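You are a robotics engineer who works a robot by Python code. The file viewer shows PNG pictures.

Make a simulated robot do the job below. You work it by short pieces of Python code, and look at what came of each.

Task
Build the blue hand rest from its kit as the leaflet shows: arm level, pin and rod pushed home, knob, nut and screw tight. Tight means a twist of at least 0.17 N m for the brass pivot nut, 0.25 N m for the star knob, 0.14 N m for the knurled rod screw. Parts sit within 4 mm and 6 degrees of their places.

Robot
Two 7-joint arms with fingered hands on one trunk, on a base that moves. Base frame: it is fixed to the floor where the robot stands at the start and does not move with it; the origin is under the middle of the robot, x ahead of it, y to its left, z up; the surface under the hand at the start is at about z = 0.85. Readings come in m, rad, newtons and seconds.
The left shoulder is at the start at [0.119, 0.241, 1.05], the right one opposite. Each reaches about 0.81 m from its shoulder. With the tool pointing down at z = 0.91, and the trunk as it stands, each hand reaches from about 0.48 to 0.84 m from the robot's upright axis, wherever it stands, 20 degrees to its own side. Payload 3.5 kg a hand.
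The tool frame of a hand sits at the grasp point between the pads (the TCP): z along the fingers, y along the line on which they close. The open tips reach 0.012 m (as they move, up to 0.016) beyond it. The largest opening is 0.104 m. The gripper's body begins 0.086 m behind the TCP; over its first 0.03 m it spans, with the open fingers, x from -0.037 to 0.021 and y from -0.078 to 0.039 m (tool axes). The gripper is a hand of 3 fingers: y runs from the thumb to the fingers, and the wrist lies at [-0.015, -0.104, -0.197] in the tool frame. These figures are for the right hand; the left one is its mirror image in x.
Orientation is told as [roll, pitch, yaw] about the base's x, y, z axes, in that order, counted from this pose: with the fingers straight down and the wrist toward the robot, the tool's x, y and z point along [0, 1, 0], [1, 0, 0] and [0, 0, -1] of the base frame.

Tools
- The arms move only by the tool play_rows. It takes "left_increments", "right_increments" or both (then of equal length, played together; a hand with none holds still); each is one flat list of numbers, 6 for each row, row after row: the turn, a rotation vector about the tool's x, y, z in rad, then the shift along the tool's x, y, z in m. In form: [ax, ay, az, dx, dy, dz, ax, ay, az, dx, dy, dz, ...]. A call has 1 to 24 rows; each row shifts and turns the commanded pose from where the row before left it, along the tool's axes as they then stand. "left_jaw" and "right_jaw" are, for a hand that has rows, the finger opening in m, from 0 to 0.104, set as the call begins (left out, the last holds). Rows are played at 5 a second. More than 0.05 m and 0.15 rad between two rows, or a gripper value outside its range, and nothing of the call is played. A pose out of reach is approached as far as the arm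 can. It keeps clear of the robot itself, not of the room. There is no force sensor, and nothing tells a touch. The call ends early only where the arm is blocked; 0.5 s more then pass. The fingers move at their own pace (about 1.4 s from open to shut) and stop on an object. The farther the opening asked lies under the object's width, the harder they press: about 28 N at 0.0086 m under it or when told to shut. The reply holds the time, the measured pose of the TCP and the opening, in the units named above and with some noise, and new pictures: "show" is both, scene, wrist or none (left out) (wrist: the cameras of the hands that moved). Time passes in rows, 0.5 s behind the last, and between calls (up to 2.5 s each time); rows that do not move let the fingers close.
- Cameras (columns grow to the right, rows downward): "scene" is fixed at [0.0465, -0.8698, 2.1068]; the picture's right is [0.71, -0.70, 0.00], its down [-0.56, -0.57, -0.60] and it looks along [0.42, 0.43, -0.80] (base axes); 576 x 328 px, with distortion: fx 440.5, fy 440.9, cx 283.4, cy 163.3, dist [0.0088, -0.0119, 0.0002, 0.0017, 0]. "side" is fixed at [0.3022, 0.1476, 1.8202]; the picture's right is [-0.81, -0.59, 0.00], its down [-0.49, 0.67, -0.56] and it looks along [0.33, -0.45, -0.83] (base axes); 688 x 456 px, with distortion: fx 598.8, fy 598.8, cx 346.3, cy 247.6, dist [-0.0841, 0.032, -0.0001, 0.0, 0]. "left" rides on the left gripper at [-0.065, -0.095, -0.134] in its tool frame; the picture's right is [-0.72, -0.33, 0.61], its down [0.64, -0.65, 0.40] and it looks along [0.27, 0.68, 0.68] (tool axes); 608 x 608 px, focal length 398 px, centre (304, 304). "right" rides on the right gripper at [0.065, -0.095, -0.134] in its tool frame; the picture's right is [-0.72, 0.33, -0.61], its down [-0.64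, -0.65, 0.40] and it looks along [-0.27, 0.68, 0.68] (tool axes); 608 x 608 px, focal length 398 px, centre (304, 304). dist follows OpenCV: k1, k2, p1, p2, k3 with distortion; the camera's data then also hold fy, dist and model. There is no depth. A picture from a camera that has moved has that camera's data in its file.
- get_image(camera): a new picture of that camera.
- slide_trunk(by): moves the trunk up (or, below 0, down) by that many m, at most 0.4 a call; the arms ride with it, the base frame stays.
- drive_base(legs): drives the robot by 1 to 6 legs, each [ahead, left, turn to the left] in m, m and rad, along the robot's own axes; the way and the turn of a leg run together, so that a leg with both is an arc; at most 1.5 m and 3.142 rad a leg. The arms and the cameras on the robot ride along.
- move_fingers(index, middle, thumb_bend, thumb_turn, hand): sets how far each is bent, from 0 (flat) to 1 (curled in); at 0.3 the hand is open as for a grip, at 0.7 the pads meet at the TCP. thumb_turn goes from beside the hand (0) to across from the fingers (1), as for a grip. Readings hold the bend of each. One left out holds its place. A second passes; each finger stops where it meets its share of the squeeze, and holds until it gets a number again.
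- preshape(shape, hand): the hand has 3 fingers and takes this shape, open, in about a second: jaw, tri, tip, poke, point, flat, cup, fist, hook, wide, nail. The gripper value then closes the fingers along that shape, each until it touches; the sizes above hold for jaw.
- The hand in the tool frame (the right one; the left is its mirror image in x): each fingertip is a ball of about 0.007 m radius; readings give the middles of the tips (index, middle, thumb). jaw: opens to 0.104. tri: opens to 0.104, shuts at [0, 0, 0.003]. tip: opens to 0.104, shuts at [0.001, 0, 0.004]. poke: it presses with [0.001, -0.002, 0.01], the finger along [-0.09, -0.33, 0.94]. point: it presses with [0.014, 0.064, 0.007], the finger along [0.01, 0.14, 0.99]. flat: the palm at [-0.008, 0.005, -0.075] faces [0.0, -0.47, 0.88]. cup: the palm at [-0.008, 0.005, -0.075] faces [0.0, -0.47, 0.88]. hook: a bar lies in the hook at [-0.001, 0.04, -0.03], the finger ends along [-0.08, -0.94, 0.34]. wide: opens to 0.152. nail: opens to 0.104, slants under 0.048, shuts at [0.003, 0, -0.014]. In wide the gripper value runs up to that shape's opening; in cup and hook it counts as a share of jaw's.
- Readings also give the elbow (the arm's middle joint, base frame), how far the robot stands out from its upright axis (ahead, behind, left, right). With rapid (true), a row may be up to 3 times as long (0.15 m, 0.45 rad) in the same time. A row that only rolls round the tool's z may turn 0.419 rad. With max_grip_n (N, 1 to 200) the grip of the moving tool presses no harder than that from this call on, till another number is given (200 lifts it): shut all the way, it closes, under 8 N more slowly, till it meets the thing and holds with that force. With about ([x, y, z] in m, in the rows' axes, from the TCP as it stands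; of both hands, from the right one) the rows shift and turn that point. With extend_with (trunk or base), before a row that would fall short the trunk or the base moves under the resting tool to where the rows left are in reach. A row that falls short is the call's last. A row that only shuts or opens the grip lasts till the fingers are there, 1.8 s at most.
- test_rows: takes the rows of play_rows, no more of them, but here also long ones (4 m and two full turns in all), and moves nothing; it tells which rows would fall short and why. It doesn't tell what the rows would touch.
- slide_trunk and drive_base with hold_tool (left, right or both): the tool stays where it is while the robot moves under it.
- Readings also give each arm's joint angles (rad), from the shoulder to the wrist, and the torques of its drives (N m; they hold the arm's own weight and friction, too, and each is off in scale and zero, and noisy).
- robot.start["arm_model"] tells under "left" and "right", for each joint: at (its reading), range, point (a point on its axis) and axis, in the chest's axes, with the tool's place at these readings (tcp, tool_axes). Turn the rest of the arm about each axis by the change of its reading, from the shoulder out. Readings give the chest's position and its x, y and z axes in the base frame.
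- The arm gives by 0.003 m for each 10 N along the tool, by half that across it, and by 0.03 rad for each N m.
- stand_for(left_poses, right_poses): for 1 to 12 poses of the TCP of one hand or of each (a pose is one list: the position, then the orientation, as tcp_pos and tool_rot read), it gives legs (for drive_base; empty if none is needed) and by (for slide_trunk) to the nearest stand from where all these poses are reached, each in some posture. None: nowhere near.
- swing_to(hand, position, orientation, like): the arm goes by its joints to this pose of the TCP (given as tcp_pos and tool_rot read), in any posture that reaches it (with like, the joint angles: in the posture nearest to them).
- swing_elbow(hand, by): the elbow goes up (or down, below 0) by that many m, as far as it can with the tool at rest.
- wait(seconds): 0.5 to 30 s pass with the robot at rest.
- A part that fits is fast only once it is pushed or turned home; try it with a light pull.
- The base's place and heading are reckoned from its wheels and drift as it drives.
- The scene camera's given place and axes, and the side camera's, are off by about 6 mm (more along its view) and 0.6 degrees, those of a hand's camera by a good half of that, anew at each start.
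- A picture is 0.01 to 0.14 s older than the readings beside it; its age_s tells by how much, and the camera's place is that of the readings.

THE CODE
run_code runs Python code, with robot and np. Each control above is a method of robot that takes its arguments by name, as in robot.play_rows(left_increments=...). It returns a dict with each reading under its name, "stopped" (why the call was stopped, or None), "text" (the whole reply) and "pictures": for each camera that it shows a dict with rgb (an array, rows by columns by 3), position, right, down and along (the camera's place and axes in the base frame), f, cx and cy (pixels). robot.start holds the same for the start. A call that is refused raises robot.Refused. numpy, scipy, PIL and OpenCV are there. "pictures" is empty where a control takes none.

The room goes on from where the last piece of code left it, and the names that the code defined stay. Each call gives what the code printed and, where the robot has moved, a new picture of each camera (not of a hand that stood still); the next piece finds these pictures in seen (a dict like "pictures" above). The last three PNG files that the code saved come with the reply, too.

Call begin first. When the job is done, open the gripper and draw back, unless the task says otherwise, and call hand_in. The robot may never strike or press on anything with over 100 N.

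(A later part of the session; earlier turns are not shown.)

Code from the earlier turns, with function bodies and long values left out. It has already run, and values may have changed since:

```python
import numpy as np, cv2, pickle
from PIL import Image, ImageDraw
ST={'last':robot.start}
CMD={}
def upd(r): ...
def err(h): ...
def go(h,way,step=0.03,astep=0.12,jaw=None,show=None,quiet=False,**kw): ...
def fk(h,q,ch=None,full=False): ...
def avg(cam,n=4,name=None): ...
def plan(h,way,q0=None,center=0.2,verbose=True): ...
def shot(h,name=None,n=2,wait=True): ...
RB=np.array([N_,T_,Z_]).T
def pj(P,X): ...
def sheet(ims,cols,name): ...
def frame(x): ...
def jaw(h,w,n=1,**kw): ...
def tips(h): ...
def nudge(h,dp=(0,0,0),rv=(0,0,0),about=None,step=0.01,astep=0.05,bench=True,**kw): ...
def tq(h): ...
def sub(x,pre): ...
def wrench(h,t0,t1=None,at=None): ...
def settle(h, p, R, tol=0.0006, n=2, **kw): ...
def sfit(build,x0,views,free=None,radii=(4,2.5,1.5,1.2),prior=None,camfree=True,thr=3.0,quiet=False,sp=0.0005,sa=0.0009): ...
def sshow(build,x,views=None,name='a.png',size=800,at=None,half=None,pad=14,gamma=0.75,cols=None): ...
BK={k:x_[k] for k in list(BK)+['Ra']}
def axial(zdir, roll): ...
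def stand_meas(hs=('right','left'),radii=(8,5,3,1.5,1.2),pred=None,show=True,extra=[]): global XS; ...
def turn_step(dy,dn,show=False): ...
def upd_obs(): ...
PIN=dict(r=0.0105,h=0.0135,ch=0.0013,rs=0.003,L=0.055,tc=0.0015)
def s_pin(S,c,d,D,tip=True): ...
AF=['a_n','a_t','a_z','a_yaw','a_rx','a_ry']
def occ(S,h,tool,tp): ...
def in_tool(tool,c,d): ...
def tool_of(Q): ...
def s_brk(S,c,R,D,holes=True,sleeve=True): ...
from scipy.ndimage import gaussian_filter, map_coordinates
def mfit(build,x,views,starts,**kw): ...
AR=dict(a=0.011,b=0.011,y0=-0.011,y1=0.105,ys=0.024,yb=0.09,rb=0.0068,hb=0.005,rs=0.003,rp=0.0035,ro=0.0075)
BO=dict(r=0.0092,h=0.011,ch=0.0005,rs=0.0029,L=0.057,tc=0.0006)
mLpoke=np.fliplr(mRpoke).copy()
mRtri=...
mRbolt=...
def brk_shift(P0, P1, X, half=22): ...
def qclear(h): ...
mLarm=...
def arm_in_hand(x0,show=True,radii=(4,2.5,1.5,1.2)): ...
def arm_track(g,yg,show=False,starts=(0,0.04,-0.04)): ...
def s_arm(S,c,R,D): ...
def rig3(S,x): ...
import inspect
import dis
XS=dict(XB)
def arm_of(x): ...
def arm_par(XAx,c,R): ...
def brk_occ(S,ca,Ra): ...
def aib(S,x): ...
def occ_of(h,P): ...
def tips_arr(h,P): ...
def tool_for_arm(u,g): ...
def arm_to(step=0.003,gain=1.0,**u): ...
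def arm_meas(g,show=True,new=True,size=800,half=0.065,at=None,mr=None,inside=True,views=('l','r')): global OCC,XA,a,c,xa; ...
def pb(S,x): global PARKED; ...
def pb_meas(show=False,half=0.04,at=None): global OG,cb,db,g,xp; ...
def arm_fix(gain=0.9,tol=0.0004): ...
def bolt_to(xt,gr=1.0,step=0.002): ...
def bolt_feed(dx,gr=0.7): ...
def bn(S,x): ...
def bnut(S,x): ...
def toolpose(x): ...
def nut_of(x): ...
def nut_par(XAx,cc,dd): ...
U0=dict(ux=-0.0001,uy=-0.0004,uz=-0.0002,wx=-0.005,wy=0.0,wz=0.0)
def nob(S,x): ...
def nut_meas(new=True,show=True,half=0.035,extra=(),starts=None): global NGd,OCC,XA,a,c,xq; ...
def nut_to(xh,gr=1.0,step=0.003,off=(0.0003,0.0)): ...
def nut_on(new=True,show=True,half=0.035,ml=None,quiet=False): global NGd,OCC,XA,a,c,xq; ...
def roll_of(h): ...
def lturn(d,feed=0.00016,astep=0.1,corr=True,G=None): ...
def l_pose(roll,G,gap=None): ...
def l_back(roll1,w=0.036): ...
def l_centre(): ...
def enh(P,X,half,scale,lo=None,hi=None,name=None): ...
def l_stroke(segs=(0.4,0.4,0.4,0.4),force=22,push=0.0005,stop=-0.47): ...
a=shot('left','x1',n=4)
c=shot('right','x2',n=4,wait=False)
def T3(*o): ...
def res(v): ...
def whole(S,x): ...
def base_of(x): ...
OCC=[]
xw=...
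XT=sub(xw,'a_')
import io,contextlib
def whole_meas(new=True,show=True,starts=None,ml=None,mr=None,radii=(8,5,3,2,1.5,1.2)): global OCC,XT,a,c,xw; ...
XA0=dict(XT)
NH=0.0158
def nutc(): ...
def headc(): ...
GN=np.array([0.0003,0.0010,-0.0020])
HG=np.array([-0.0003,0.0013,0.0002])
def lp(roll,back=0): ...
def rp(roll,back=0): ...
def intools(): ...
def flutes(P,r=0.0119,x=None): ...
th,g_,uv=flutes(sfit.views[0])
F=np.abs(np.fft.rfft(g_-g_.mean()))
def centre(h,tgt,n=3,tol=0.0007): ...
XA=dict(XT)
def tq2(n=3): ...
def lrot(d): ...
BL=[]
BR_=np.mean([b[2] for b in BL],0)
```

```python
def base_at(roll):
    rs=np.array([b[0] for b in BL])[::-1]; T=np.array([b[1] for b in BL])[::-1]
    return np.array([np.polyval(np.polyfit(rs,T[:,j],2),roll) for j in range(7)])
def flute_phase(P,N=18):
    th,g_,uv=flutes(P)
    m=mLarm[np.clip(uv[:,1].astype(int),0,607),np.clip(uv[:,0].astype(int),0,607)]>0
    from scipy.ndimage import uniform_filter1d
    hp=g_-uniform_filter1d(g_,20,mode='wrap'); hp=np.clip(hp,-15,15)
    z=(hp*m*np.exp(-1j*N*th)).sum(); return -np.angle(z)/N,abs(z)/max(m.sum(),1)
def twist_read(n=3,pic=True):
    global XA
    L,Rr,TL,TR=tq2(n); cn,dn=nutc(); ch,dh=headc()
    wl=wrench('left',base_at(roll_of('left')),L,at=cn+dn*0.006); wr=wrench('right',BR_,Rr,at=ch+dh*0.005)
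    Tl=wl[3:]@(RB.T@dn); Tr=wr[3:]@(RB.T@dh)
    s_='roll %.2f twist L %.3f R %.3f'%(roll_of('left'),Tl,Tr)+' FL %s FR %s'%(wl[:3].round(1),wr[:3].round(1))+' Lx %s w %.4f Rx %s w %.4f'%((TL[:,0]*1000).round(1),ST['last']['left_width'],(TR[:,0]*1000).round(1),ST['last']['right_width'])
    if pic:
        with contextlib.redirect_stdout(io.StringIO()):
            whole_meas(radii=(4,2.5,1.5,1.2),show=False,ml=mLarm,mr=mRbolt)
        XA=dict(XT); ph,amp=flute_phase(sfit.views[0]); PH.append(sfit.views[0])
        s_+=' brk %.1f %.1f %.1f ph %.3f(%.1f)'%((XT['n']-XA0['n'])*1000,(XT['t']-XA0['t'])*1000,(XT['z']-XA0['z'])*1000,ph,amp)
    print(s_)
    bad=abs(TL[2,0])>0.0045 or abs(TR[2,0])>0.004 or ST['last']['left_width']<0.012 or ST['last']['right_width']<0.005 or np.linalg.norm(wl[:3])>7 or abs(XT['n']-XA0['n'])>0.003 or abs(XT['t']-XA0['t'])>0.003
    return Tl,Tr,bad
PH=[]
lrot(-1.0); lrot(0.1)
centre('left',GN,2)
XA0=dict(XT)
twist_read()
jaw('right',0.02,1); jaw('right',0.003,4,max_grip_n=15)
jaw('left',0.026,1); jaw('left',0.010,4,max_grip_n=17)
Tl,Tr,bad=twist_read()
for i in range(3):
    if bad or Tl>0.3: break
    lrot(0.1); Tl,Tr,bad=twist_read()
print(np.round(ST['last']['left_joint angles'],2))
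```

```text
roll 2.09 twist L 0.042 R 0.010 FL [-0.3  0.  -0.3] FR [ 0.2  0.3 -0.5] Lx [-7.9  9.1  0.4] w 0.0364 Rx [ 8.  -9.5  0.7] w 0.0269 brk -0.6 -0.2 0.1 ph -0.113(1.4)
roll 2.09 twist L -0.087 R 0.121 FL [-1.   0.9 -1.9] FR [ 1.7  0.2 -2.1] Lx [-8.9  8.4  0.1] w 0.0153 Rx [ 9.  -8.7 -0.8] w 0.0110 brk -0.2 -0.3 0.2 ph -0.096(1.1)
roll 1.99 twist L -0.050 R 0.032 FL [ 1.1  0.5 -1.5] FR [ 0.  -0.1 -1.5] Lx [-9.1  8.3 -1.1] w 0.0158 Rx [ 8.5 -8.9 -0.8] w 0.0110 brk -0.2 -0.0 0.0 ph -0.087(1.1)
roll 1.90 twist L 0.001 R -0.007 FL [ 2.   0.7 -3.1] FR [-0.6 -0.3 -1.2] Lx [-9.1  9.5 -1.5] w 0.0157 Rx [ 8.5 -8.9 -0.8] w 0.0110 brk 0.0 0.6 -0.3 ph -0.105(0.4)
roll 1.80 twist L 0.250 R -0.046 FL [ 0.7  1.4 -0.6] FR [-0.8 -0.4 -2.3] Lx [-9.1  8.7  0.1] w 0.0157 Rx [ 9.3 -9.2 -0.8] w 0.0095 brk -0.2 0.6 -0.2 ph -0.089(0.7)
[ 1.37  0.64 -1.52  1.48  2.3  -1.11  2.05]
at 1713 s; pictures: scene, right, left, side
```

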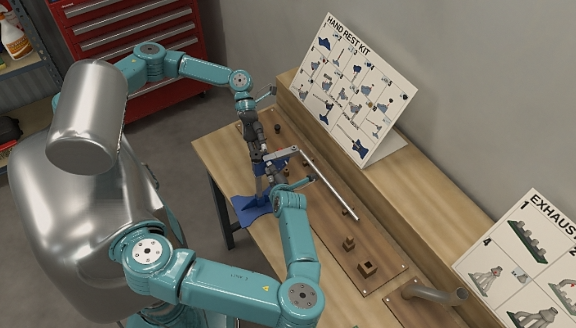

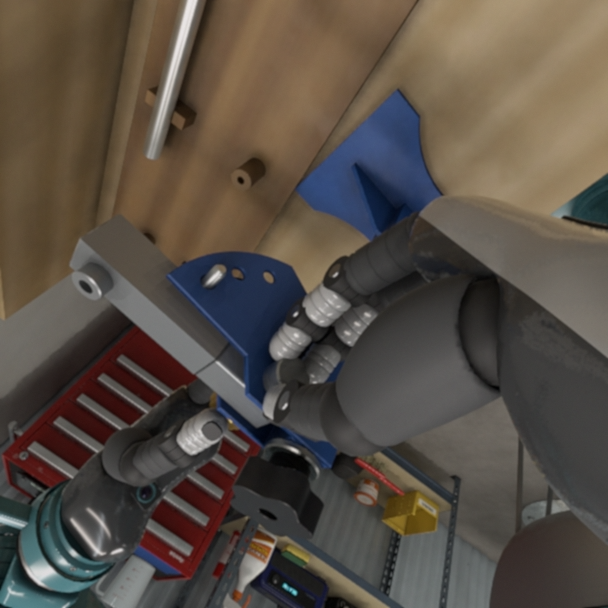

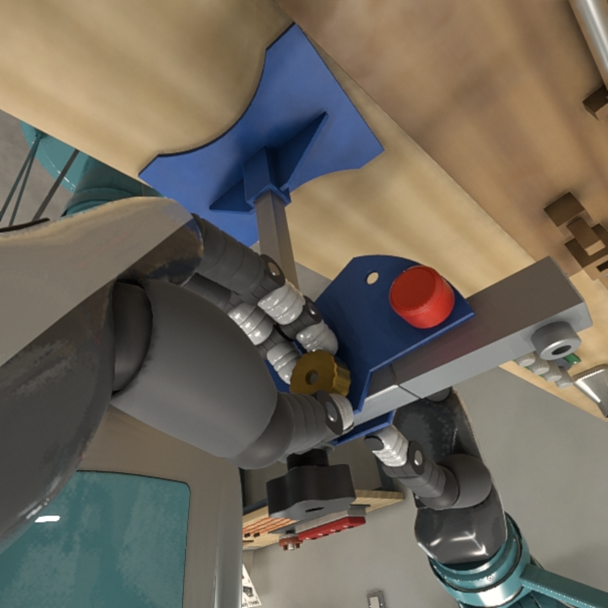

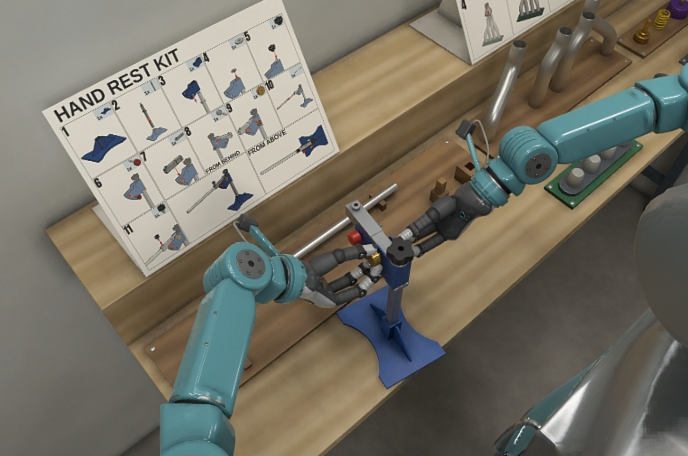

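```python
def face(P,S=11000,hw=0.018,gamma=0.7):
    cn,dn=nutc(); ca,Ra=frame(XA); n=int(2*hw*S)
    u=np.linspace(-hw,hw,n); U,V=np.meshgrid(u,u)
    X=cn[None,None]-U[...,None]*Ra[:,1]-V[...,None]*Ra[:,2]
    d=X-P['position']; zz=d@P['along']; uu=P['f']*(d@P['right'])/zz+P['cx']; vv=P['f']*(d@P['down'])/zz+P['cy']
    u0=pj(P,cn); 
    off=u0-np.array([uu[n//2,n//2],vv[n//2,n//2]])
    im=np.asarray(P['rgb'],float)
    o=np.stack([map_coordinates(im[...,k],[vv+off[1],uu+off[0]],order=3) for k in range(3)],-1)
    o=np.clip(o/170,0,1)**gamma*255
    return Image.fromarray(o.astype(np.uint8))
sheet([face(P) for P in PH],5,'a.png')
L,Rr,TL,TR=tq2(4); print((L-base_at(roll_of('left'))).round(2),(Rr-BR_).round(2)); print(TL*1000,TR*1000)
```

```text
[ 0.1   1.14 -0.16 -0.61 -0.42  0.21 -0.12] [-0.99  0.36 -1.28 -0.25 -0.03 -0.55  0.01]
[[ -9.1    14.5     4.9  ]
 [  8.65   14.5     4.275]
 [  2.15  -15.75    2.825]] [[  9.3  11.2   3.5]
 [ -9.2  10.8   3.9]
 [ -0.8 -12.8   2.7]]
at 1715 s; pictures: scene, side, a.png
```

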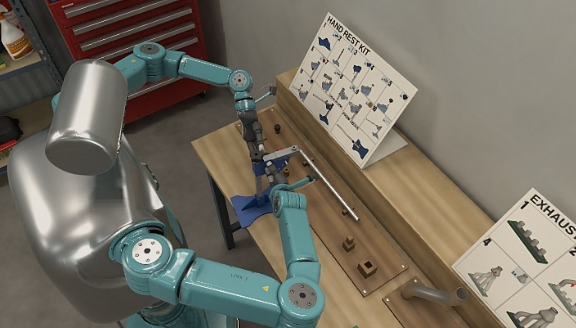

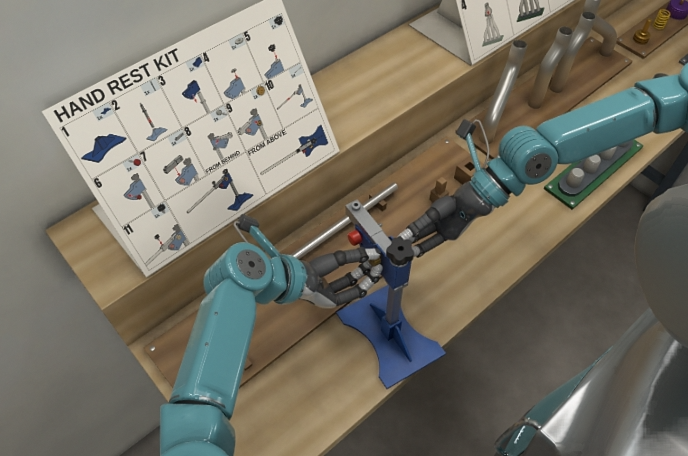

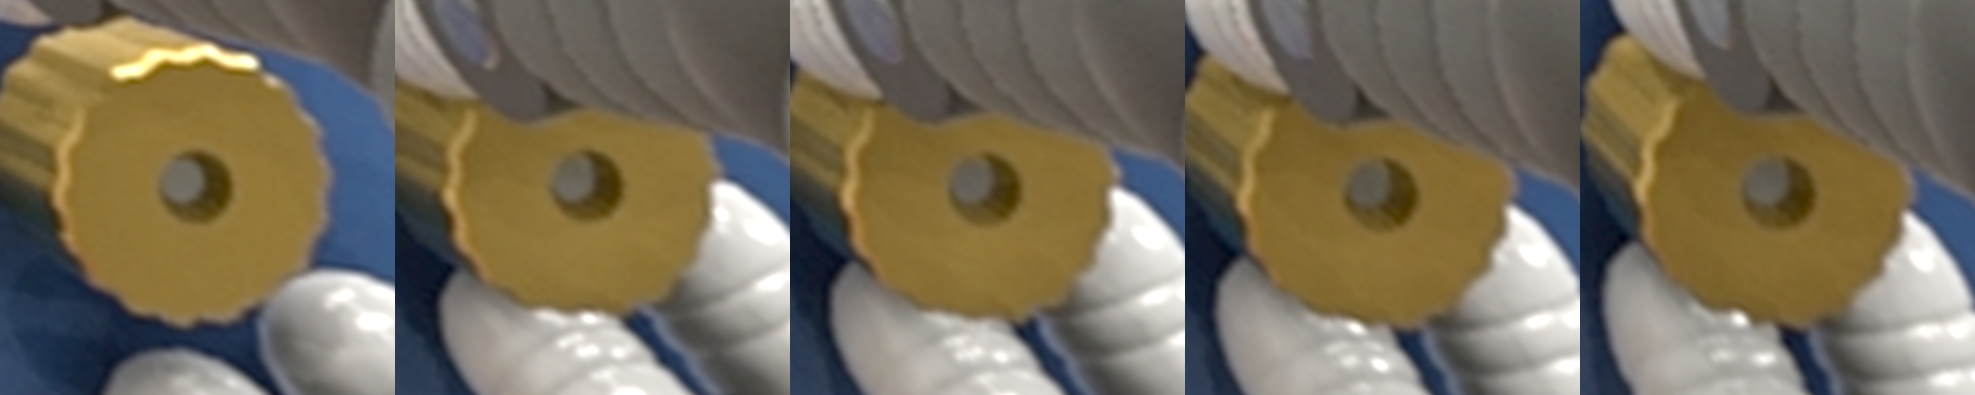

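```python
def strip(P,r0=0.0095,r1=0.0145,nr=50,nt=1440):
    cn,dn=nutc(); ca,Ra=frame(XA)
    th=np.linspace(0,2*np.pi,nt,endpoint=False); rr=np.linspace(r1,r0,nr)
    # theta grows clockwise as seen by the left hand
    X=cn[None,None]+rr[:,None,None]*(np.cos(th)[None,:,None]*(-Ra[:,2])+np.sin(th)[None,:,None]*Ra[:,1])
    d=X-P['position']; zz=d@P['along']; uu=P['f']*(d@P['right'])/zz+P['cx']; vv=P['f']*(d@P['down'])/zz+P['cy']
    d0=cn-P['position']; off=pj(P,cn)-np.array([P['f']*(d0@P['right'])/(d0@P['along'])+P['cx'],P['f']*(d0@P['down'])/(d0@P['along'])+P['cy']])
    im=np.asarray(P['rgb'],float)
    return np.stack([map_coordinates(im[...,k],[vv+off[1],uu+off[0]],order=3) for k in range(3)],-1)
def strips(Ps,name='a.png'):
    rows=[]
    for P in Ps:
        o=np.clip(strip(P,nr=90)/170,0,1)**0.7*255; rows+= [o,np.zeros((3,1440,3))]
    im=np.vstack(rows).astype(np.uint8)
    for k in range(0,63): im[:,int(k*0.1/2/np.pi*1440)][::6]=(0,255,0) if k%5 else (255,0,0)
    Image.fromarray(im).save(name)
strips(PH)
```

```text
at 1715 s; pictures: a.png
```

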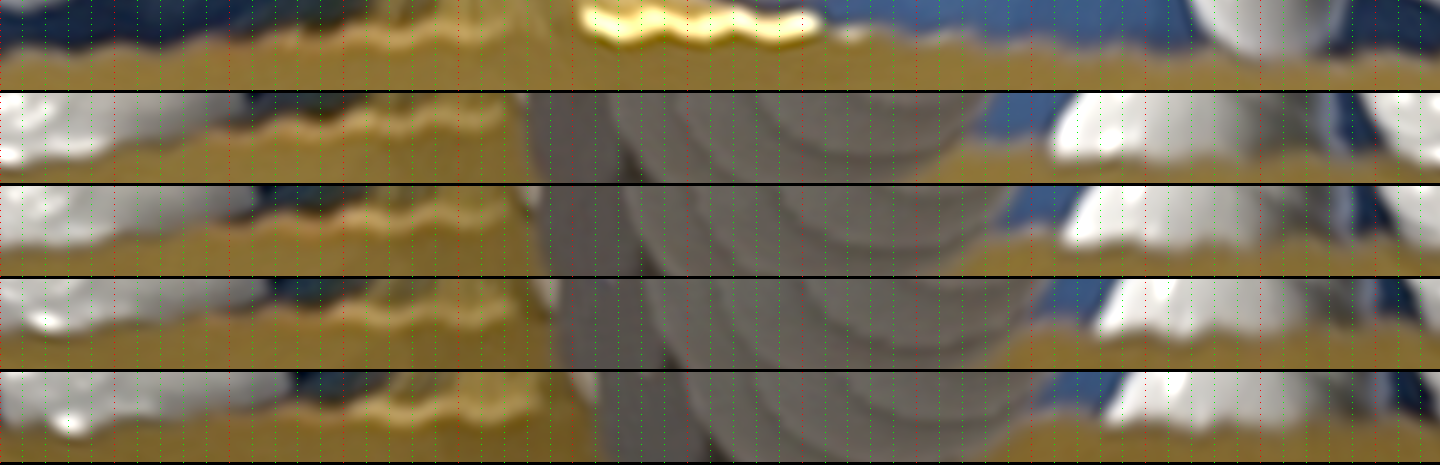

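```python
from scipy.ndimage import uniform_filter1d,gaussian_filter1d
def fl_phase(P,lo=None,N=20):
    o=strip(P,r0=0.010,r1=0.0142,nr=60); v=gaussian_filter1d(o[...,0]+0.5*o[...,1],4,axis=1)
    d=gaussian_filter1d(v,2,axis=0); v=d-uniform_filter1d(d,25,axis=0)
    w=np.clip(v,0,None)**2; r=(w*np.arange(60)[:,None]).sum(0)/(w.sum(0)+1e-9)
    hp=r-uniform_filter1d(r,72,mode='wrap')
    th=np.linspace(0,2*np.pi,1440,endpoint=False)
    c0=1.6+(2.09-roll_of('left') if lo is None else lo); win=np.exp(-0.5*((th-c0)/0.3)**2)
    z=(-hp*win*np.exp(-1j*N*th)).sum()/win.sum(); return -np.angle(z)/N,abs(z)
print([np.round(fl_phase(P,lo),3) for P,lo in zip(PH,(0,0,0.1,0.2,0.3))])
flute_phase=fl_phase
for i in range(3):
    lrot(0.1); 
    L=tq('left'); cn,dn=nutc(); wl=wrench('left',base_at(roll_of('left')),L,at=cn+dn*0.006); print('   at once: twist %.3f'%(wl[3:]@(RB.T@dn)),(L-base_at(roll_of('left'))).round(2))
    Tl,Tr,bad=twist_read(n=2)
    if bad or Tl>0.36: break
strips(PH[-5:])
```

```text
[array([-0.002,  1.497]), array([0.004, 1.594]), array([0.004, 1.275]), array([-0.035,  1.134]), array([0.058, 1.662])]
   at once: twist 0.366 [ 0.85  1.49  1.05 -1.77 -0.39  1.28  0.09]
roll 1.70 twist L 0.307 R 0.011 FL [ 3.7  0.4 -0.3] FR [-2.5  0.2 -1.8] Lx [-8.1  8.5  2.9] w 0.0144 Rx [ 9.3 -9.2 -0.8] w 0.0096 brk 0.4 -0.2 -0.0 ph 0.063(1.5)
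   at once: twist 0.224 [ 0.5   0.83  0.87 -2.05 -0.49  1.38  0.18]
roll 1.60 twist L 0.169 R 0.006 FL [ 4.9 -1.3 -0.9] FR [-2.4  1.1 -1.5] Lx [-8.   9.3  0.6] w 0.0156 Rx [ 9.3 -9.2 -0.8] w 0.0096 brk -0.2 -0.4 -0.5 ph 0.079(1.5)
   at once: twist 0.305 [ 1.39  1.16  0.76 -2.4  -0.64  1.6   0.24]
roll 1.50 twist L 0.081 R 0.044 FL [ 7.2 -2.1 -1.2] FR [-2.2  1.1 -0.9] Lx [-8.   9.  -0.2] w 0.0155 Rx [ 8.9 -9.2  0. ] w 0.0104 brk 0.1 -0.8 -0.5 ph 0.086(1.4)
at 1722 s; pictures: scene, left, side, a.png
```

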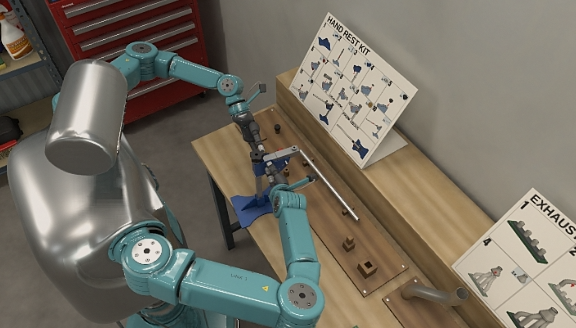

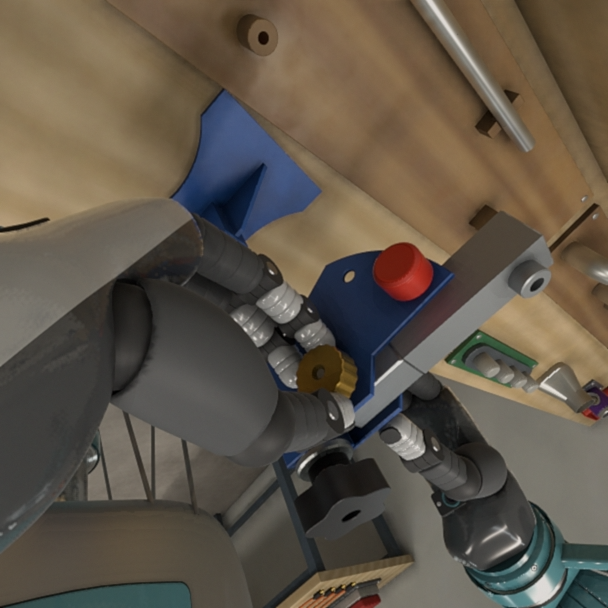

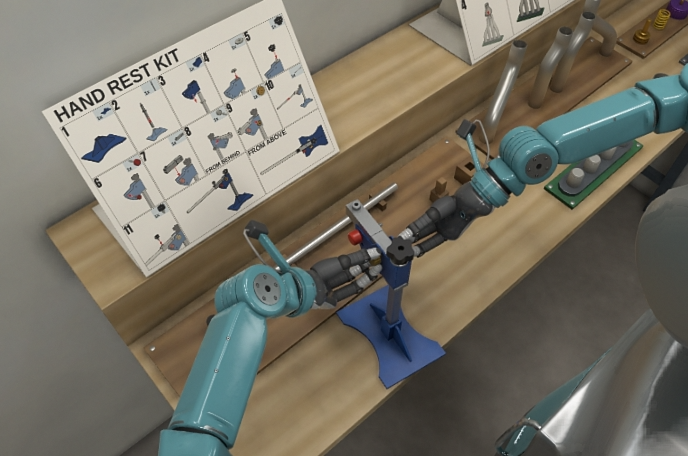

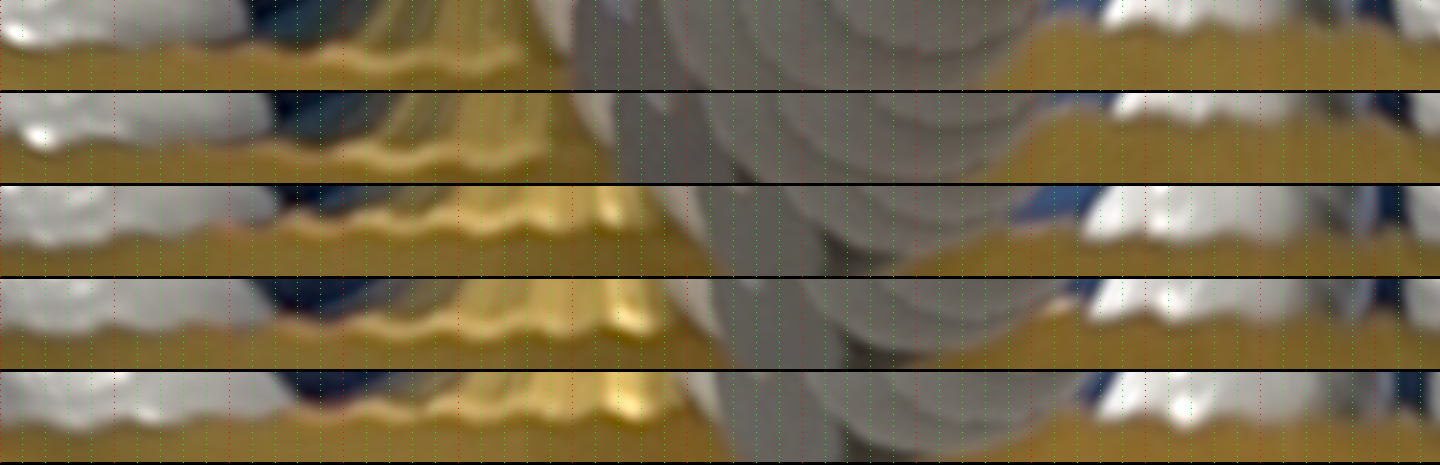

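```python
jaw('left',0.020,3); jaw('left',0.036,3)
Tl,Tr,bad=twist_read(n=2)
lrot(-0.7); lrot(0.1); centre('left',GN,3)
Tl,Tr,bad=twist_read(n=3); ph0=fl_phase(sfit.views[0]); Popen=sfit.views[0]
jaw('left',0.026,1); jaw('left',0.007,4,max_grip_n=24)
Tl,Tr,bad=twist_read(n=2)
for i in range(5):
    if bad or Tl>0.42: break
    lrot(0.07)
    L=tq('left'); cn,dn=nutc(); wl=wrench('left',base_at(roll_of('left')),L,at=cn+dn*0.006); print('   at once: twist %.3f'%(wl[3:]@(RB.T@dn)),(L-base_at(roll_of('left'))).round(2))
    Tl,Tr,bad=twist_read(n=2)
strips(PH[-7:])
```

```text
roll 1.50 twist L 0.037 R -0.059 FL [-0.4  0.1  0.1] FR [-0.2  0.4 -1.3] Lx [-8.4  7.7  0. ] w 0.0366 Rx [ 9.3 -9.2 -0.5] w 0.0101 brk 0.1 -0.3 -0.9 ph 0.085(1.5)
roll 2.09 twist L 0.034 R 0.016 FL [-0.4  0.2 -0.2] FR [ 1.   0.4 -1.1] Lx [-8.4  7.7  0. ] w 0.0366 Rx [ 9.3 -9.2 -0.5] w 0.0101 brk -0.1 -0.5 -1.0 ph 0.017(1.4)
roll 2.09 twist L -0.051 R 0.044 FL [-1.7  1.7 -2.6] FR [ 0.1 -1.1 -1.5] Lx [-8.9 10.1 -0.2] w 0.0150 Rx [ 9.3 -9.2  0.9] w 0.0102 brk -0.7 0.2 -1.3 ph 0.016(1.6)
   at once: twist 0.196 [-1.63  1.06 -1.39 -0.01 -0.54 -0.32  0.06]
roll 2.02 twist L 0.021 R -0.058 FL [-2.2  1.6 -2.3] FR [-0.5 -0.9 -1.8] Lx [-8.6 10.1 -0.2] w 0.0148 Rx [ 9.3 -9.2 -1. ] w 0.0103 brk -0.8 0.3 -1.1 ph 0.029(1.7)
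   at once: twist 0.090 [-1.81  0.9  -1.54  0.23 -0.58 -0.79 -0.05]
roll 1.95 twist L 0.003 R -0.065 FL [-2.1  2.3 -3.3] FR [ 0.4 -2.  -1.9] Lx [-6.7  8.3 -0.2] w 0.0140 Rx [ 8.4 -9.2 -1. ] w 0.0103 brk -1.1 0.3 -1.0 ph 0.051(1.6)
   at once: twist 0.256 [-0.69  1.02 -1.29 -0.03 -0.6  -0.44 -0.14]
roll 1.89 twist L 0.198 R 0.059 FL [-1.   1.4 -1.5] FR [ 1.  -1.3 -2. ] Lx [-8.4 10.2 -1.2] w 0.0143 Rx [ 9.1 -9.2 -1. ] w 0.0084 brk -0.9 0.6 -0.8 ph 0.083(1.1)
   at once: twist 0.480 [-1.74  0.78 -0.99  0.32 -0.63 -0.36 -0.24]
roll 1.82 twist L 0.215 R 0.048 FL [-1.9  1.3 -2.9] FR [ 1.7 -0.1 -1.9] Lx [-9.3 10.2 -1.3] w 0.0145 Rx [ 9.1 -9.2 -1. ] w 0.0084 brk -0.8 0.3 -1.1 ph 0.093(1.0)
   at once: twist 0.535 [-1.75  0.51 -1.19  0.59 -0.59 -0.39 -0.25]
roll 1.75 twist L 0.298 R -0.049 FL [-2.3  0.9 -2.9] FR [ 1.6 -0.8 -2. ] Lx [-10.1  10.2  -1.3] w 0.0142 Rx [ 9.1 -9.2 -1. ] w 0.0083 brk -1.2 0.2 -1.3 ph 0.142(1.1)
at 1751 s; pictures: scene, left, side, a.png
```

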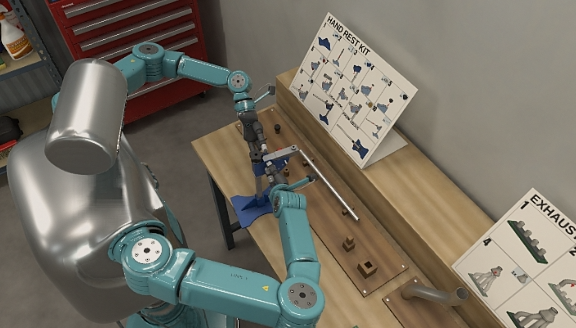

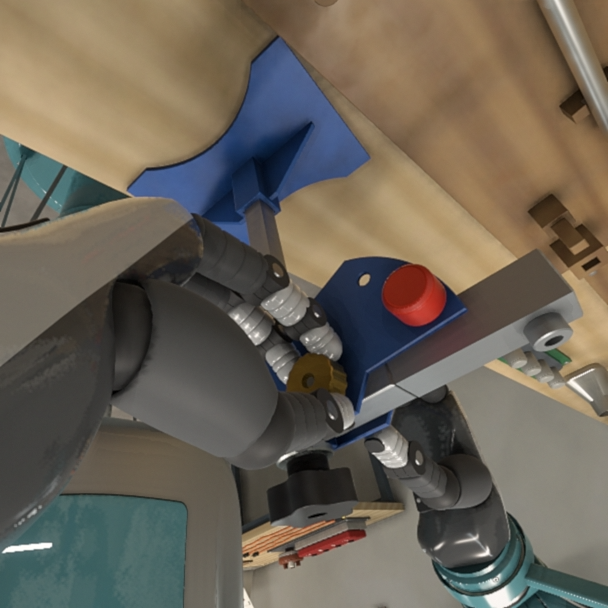

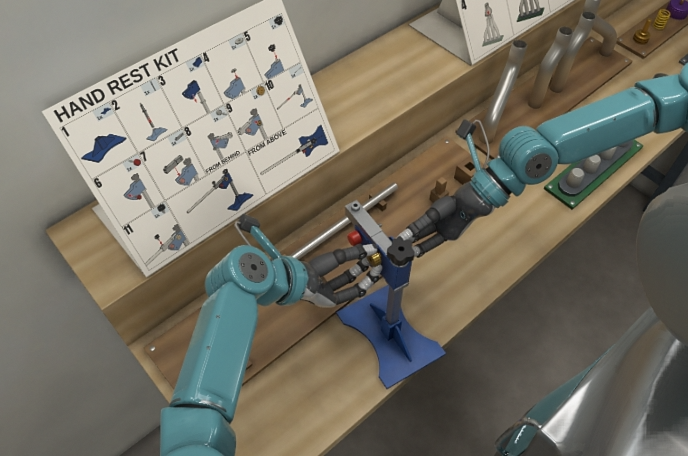

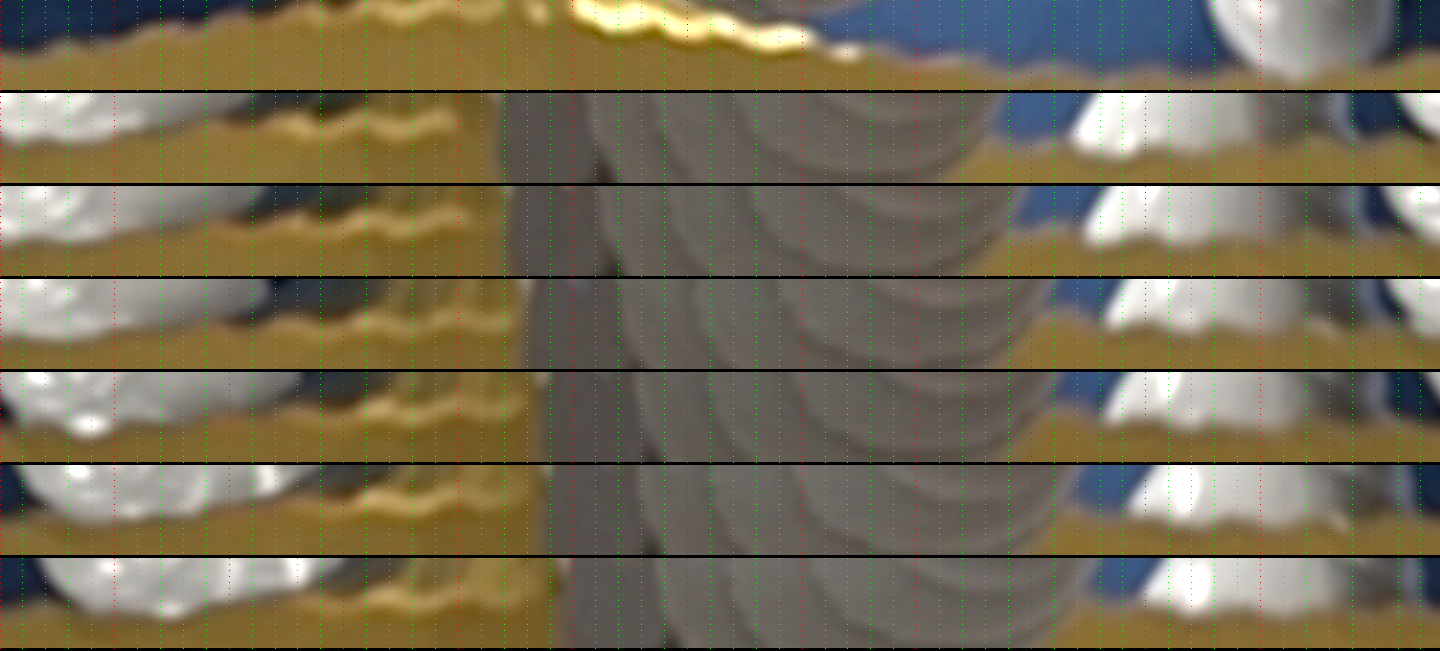

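```python
jaw('left',0.020,3); jaw('left',0.038,3)
jaw('right',0.014,3); jaw('right',0.030,3)
tips('left'); tips('right')
ca,Ra=frame(XA)
nudge('left',-Ra[:,0]*0.05,bench=False,step=0.006)
nudge('right',Ra[:,0]*0.05,bench=False,step=0.006)
whole_meas(radii=(4,2.5,1.5,1.2)); XA=dict(XT); XA0=dict(XT)
```

```text
tri w 0.0385 [[-0.008, 0.025, 0.0043], [0.0094, 0.026, 0.0037], [-0.0002, -0.0271, 0.0026]] [0.56, 0.56, 0.56, 1.0]
tri w 0.03 [[0.0082, 0.0222, 0.0041], [-0.0087, 0.0224, 0.0043], [0.0002, -0.0228, 0.0028]] [0.58, 0.59, 0.58, 1.0]
left t 1758.1 p [ 0.5822 -0.2289  1.0805] rpy [1.575 1.392 2.747] w 0.0385 err mm [-0.4  1.3  1.3] mrad [ 1. -1. -1.] q [1.335, 0.738, -1.471, 1.457, 2.297, -1.169, 1.934]
right t 1760.3 p [ 0.5224 -0.3735  1.0805] rpy [ 1.591  1.498 -0.383] w 0.03 err mm [ 0.5  0.3 -0.4] mrad [ 3. -3. -5.] q [1.395, 1.065, -1.67, 2.046, 1.855, -0.51, 2.379]
t 1761 score 0.57 {'a_n': 0.5726, 'a_t': -0.172, 'a_z': 1.0948, 'a_yaw': -1.7556, 'a_rx': -0.0081, 'a_ry': -0.0064, 'pl': -0.0065, 'prx': 0.004, 'pry': 0.0047, 'pz': -0.0003} corner z [0.85, 0.8493, 0.8502, 0.8495]
at 1761 s; pictures: scene, right, left, side, a.png
```

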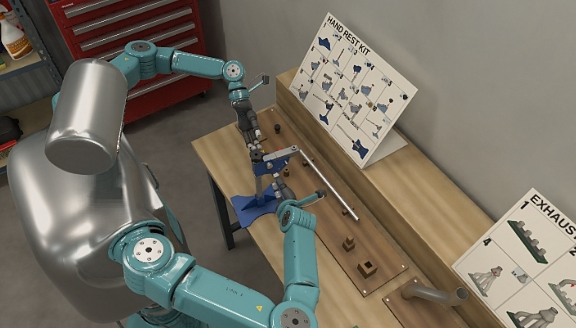

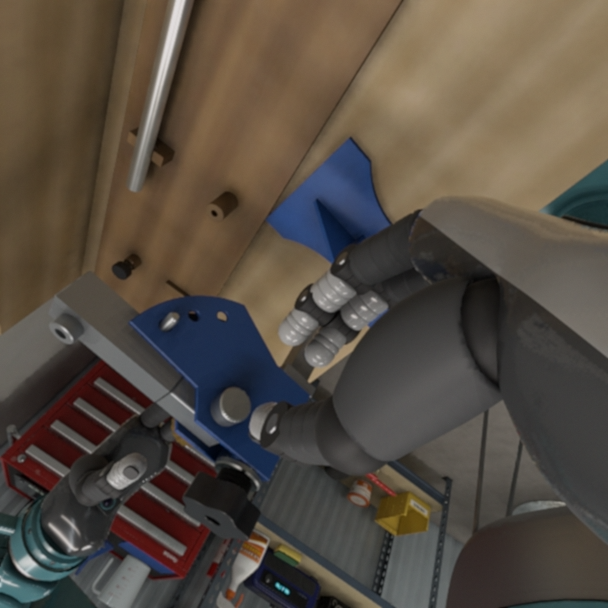

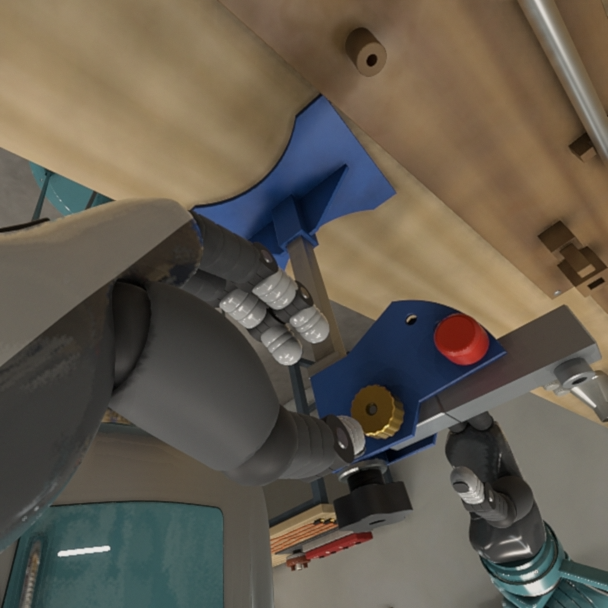

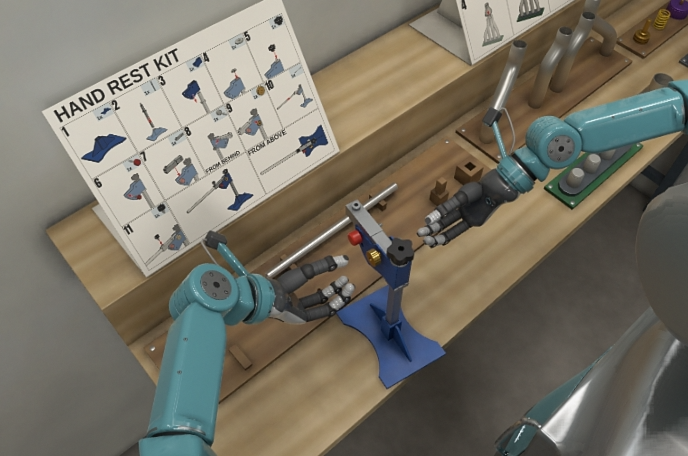

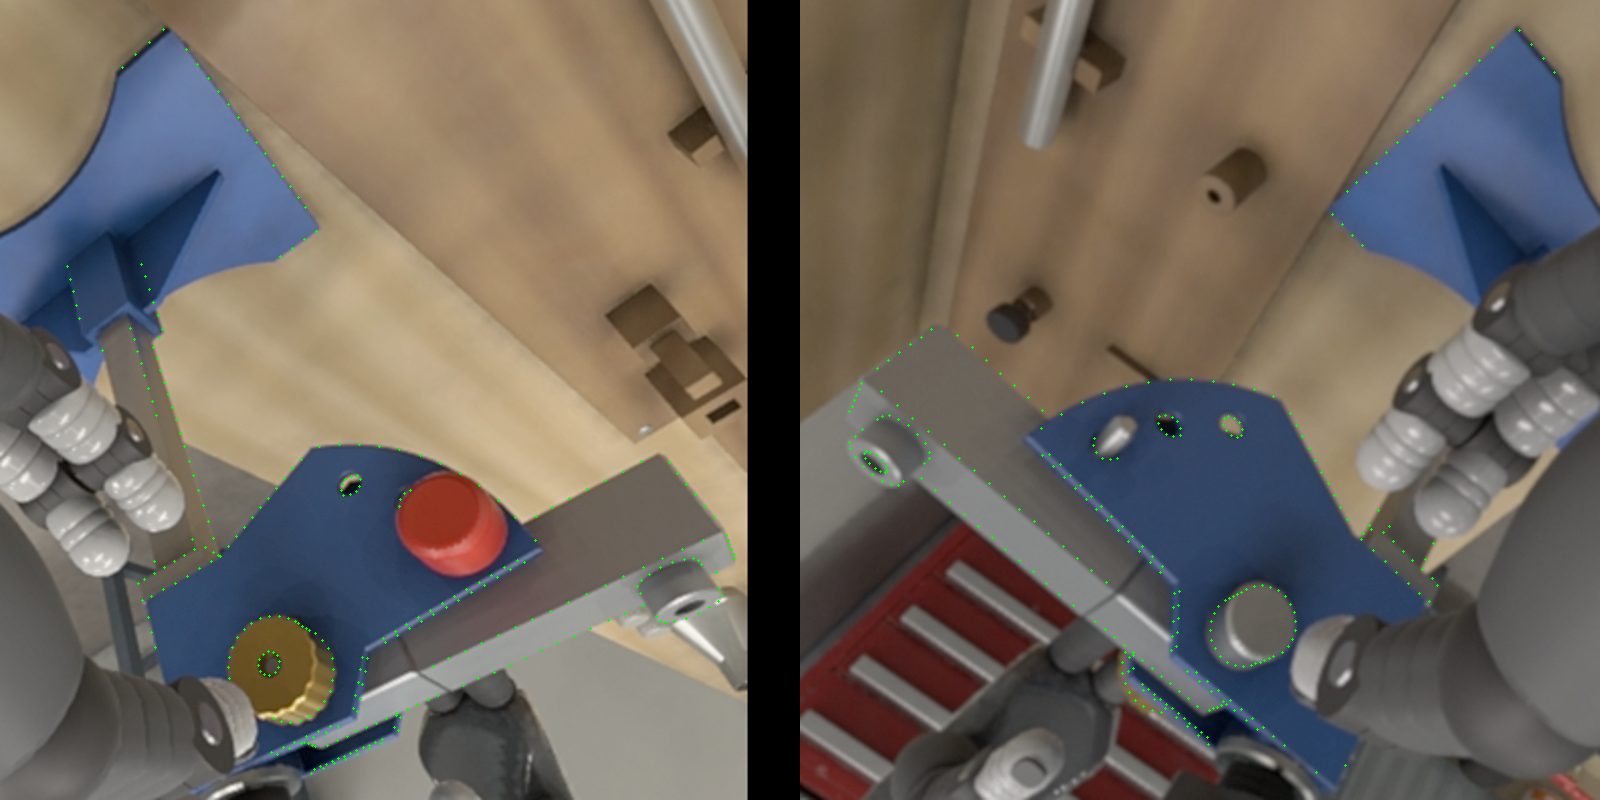

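```python
def wpin(S,x):
    for o in OCC: occ(S,*o)
    ca,Ra=frame(sub(x,'a_'))
    s_brk(S,ca,Ra,BK)
    s_arm(S,*arm_of(dict(x,**U0)),AR)
    s_pin(S,ca+Ra@np.array([-BK['w']-PIN['h']-x['po'],BK['ya'],BK['za']-0.0004]),Ra[:,0],PIN)
xx={k:xw[k] for k in AF}; xx['po']=0
xx=mfit(wpin,xx,[a,c],[{},{'po':0.002}],free=AF+['po'],radii=(4,2.5,1.5,1.2),sp=0.0007,sa=0.0015)
ca,Ra=frame(sub(xx,'a_')); sshow(wpin,xx,None,'a.png',size=600,at=ca+Ra@np.array([0,BK['ya'],BK['za']]),half=0.04)
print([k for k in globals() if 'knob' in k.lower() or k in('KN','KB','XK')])
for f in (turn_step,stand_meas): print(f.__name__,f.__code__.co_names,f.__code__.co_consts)
P0=robot.start['pictures']['side']; S1=avg('side',6)
sheet([Image.fromarray(np.asarray(P0['rgb'],np.uint8)[190:410,290:510]).resize((880,880),Image.BICUBIC),Image.fromarray(np.asarray(S1['rgb'],np.uint8)[190:410,290:510]).resize((880,880),Image.BICUBIC)],2,'b.png')
```

```text
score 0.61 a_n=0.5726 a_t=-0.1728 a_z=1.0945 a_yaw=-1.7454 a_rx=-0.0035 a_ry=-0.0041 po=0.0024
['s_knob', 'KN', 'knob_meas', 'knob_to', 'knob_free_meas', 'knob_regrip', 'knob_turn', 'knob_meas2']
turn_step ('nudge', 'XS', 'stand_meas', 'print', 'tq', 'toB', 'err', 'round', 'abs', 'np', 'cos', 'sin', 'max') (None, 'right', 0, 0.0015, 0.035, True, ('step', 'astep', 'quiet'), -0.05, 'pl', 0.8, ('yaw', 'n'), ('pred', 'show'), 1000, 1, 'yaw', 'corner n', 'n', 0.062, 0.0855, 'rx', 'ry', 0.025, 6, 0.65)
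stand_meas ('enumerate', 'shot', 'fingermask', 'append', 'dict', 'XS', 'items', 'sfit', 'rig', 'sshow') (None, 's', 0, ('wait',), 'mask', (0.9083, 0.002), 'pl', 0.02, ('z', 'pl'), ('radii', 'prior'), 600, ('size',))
at 1761 s; pictures: a.png, b.png
```

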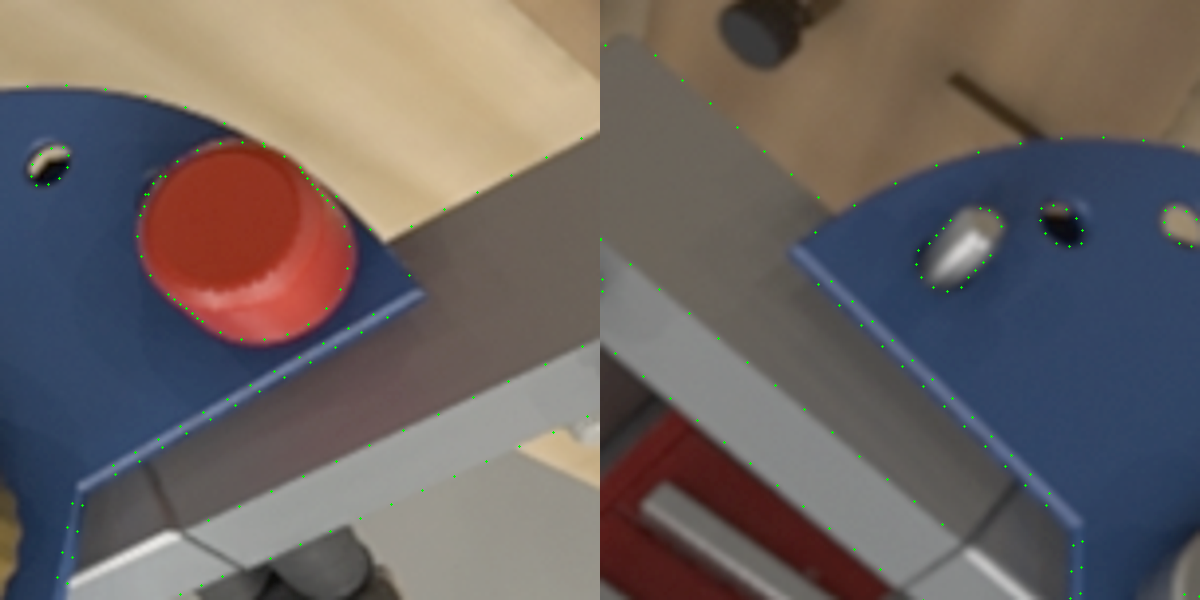

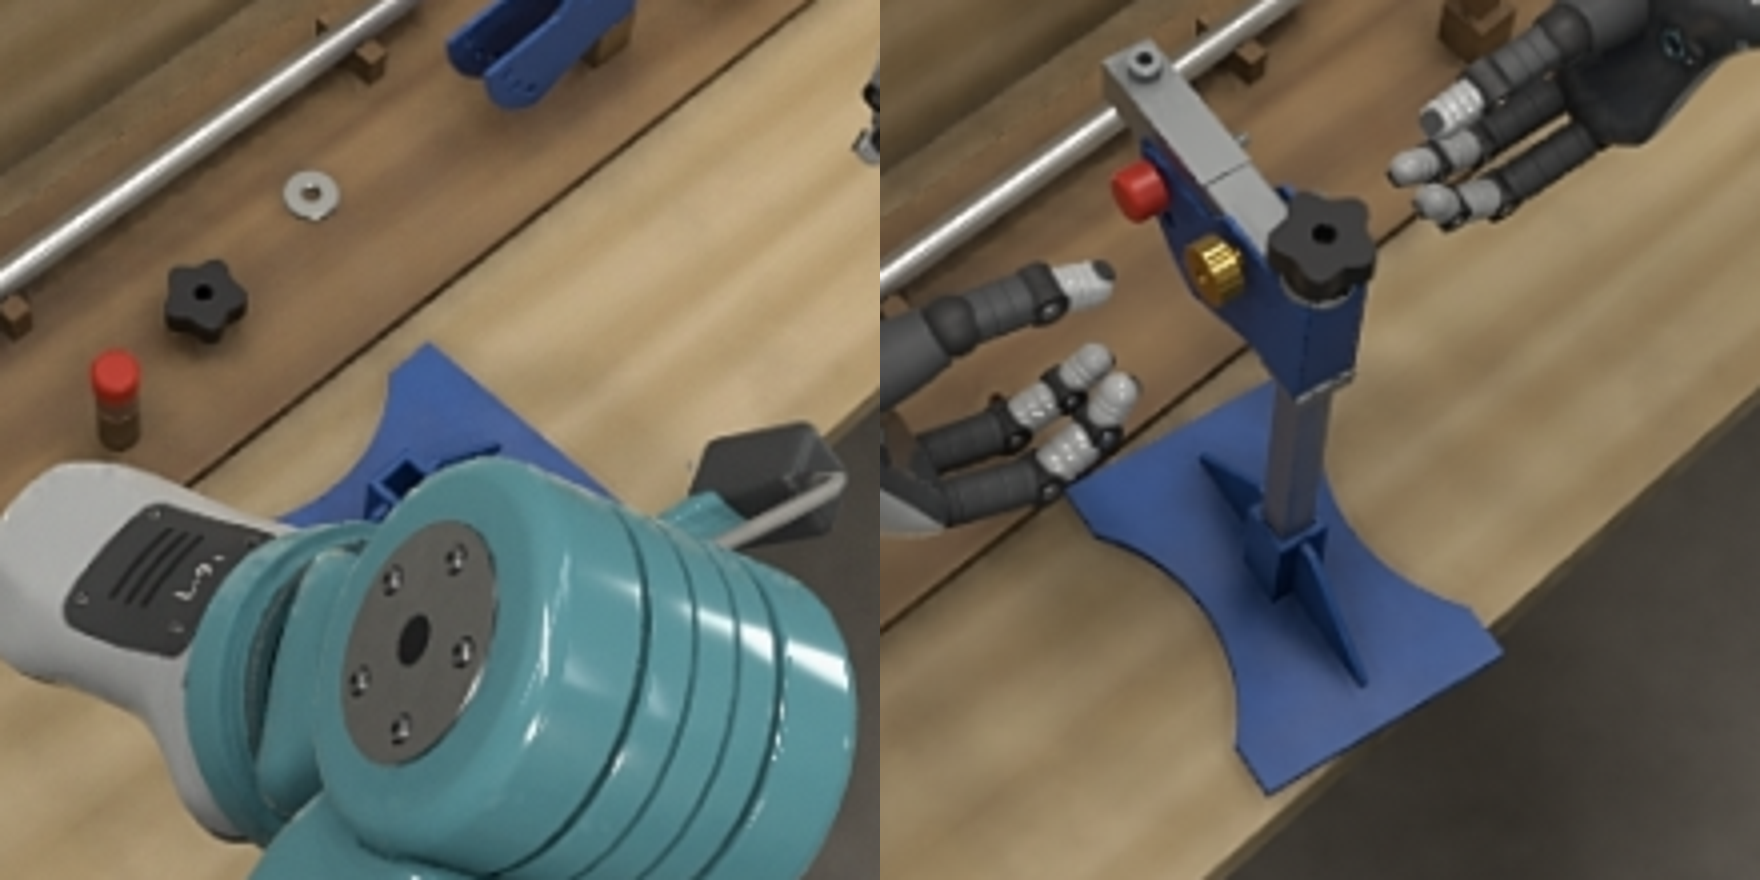

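```python
upd(robot.preshape(shape='poke',hand='left')); tips('left')
ca,Ra=frame(XA)
Rp=axial(Ra[:,0],1.75); PK=np.array([-0.001,-0.002,0.0105])
def pinpose(x):
    ca,Ra=frame(XA); return ca+Ra@np.array([x,BK['ya'],BK['za']])-Rp@PK,Rp
xh=-BK['w']-PIN['h']
plan('left',[pinpose(xh-0.03),pinpose(xh)])
go('left',[pinpose(xh-0.035),pinpose(xh-0.012)],step=0.008)
settle('left',*pinpose(xh-0.008))
def pin_meas(show=True,ml=None,mr=None):
    global a,c,xx,XA,OCC
    a=shot('left','al',n=2); c=shot('right','ar',n=2,wait=False); a['mask']=mLpoke if ml is None else ml; c['mask']=mRtri if mr is None else mr; OCC=[]
    xx=mfit(wpin,xx,[a,c],[{},{'po':0.0015},{'po':-0.0015}],free=AF+['po'],radii=(4,2.5,1.5,1.2),sp=0.0007,sa=0.0015,prior={'a_rx':(-0.008,0.004),'a_z':(1.095,0.0007)})
    XA=sub(xx,'a_'); ca,Ra=frame(XA)
    print('finger in bracket',(Ra.T@(a['tool'][0]+a['tool'][1]@PK-ca)*1000).round(1),'head face at %.1f'%((xh-xx['po'])*1000))
    if show: sshow(wpin,xx,None,'a.png',size=700,at=ca+Ra@np.array([0,BK['ya'],BK['za']]),half=0.045)
pin_meas(); tips('left')
```

```text
poke w 0.0002 [[-0.0026, 0.0036, 0.0035], [0.0086, -0.0031, -0.0414], [-0.0108, 0.0008, -0.0386]] [0.7, 0.9, 1.0, 0.95]
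 plan [ 0.666 -0.12   1.063] clear 0.085 palm-brk margin 0.58 err 0.0000 [ 1.13  0.48 -1.04  1.13  1.98 -1.43  1.94]
 plan [ 0.66  -0.15   1.063] clear 0.056 palm-brk margin 0.61 err 0.0000 [ 1.11  0.43 -1.02  1.16  1.93 -1.4   2.01]
left t 1764.8 p [ 0.6182 -0.2734  1.0624] rpy [1.576 1.39  2.746] w 0.0002 err mm [-0.1  1.3 -0.9] mrad [ 6. -1. -3.] q [1.351, 0.52, -1.487, 1.148, 2.32, -1.223, 1.855]
settled [0.3 0.9 0.6] [ 2.5 -4.6  4. ]
score 0.60 a_n=0.5726 a_t=-0.1722 a_z=1.0950 a_yaw=-1.7482 a_rx=-0.0053 a_ry=0.0025 po=0.0011
finger in bracket [-36.   83.8 -28.8] head face at -28.9
poke w 0.0002 [[-0.0023, 0.0001, 0.0036], [0.0092, -0.0035, -0.0468], [-0.0063, -0.0028, -0.0401]] [0.71, 0.93, 1.0, 1.0]
at 1768 s; pictures: scene, left, side, a.png
```

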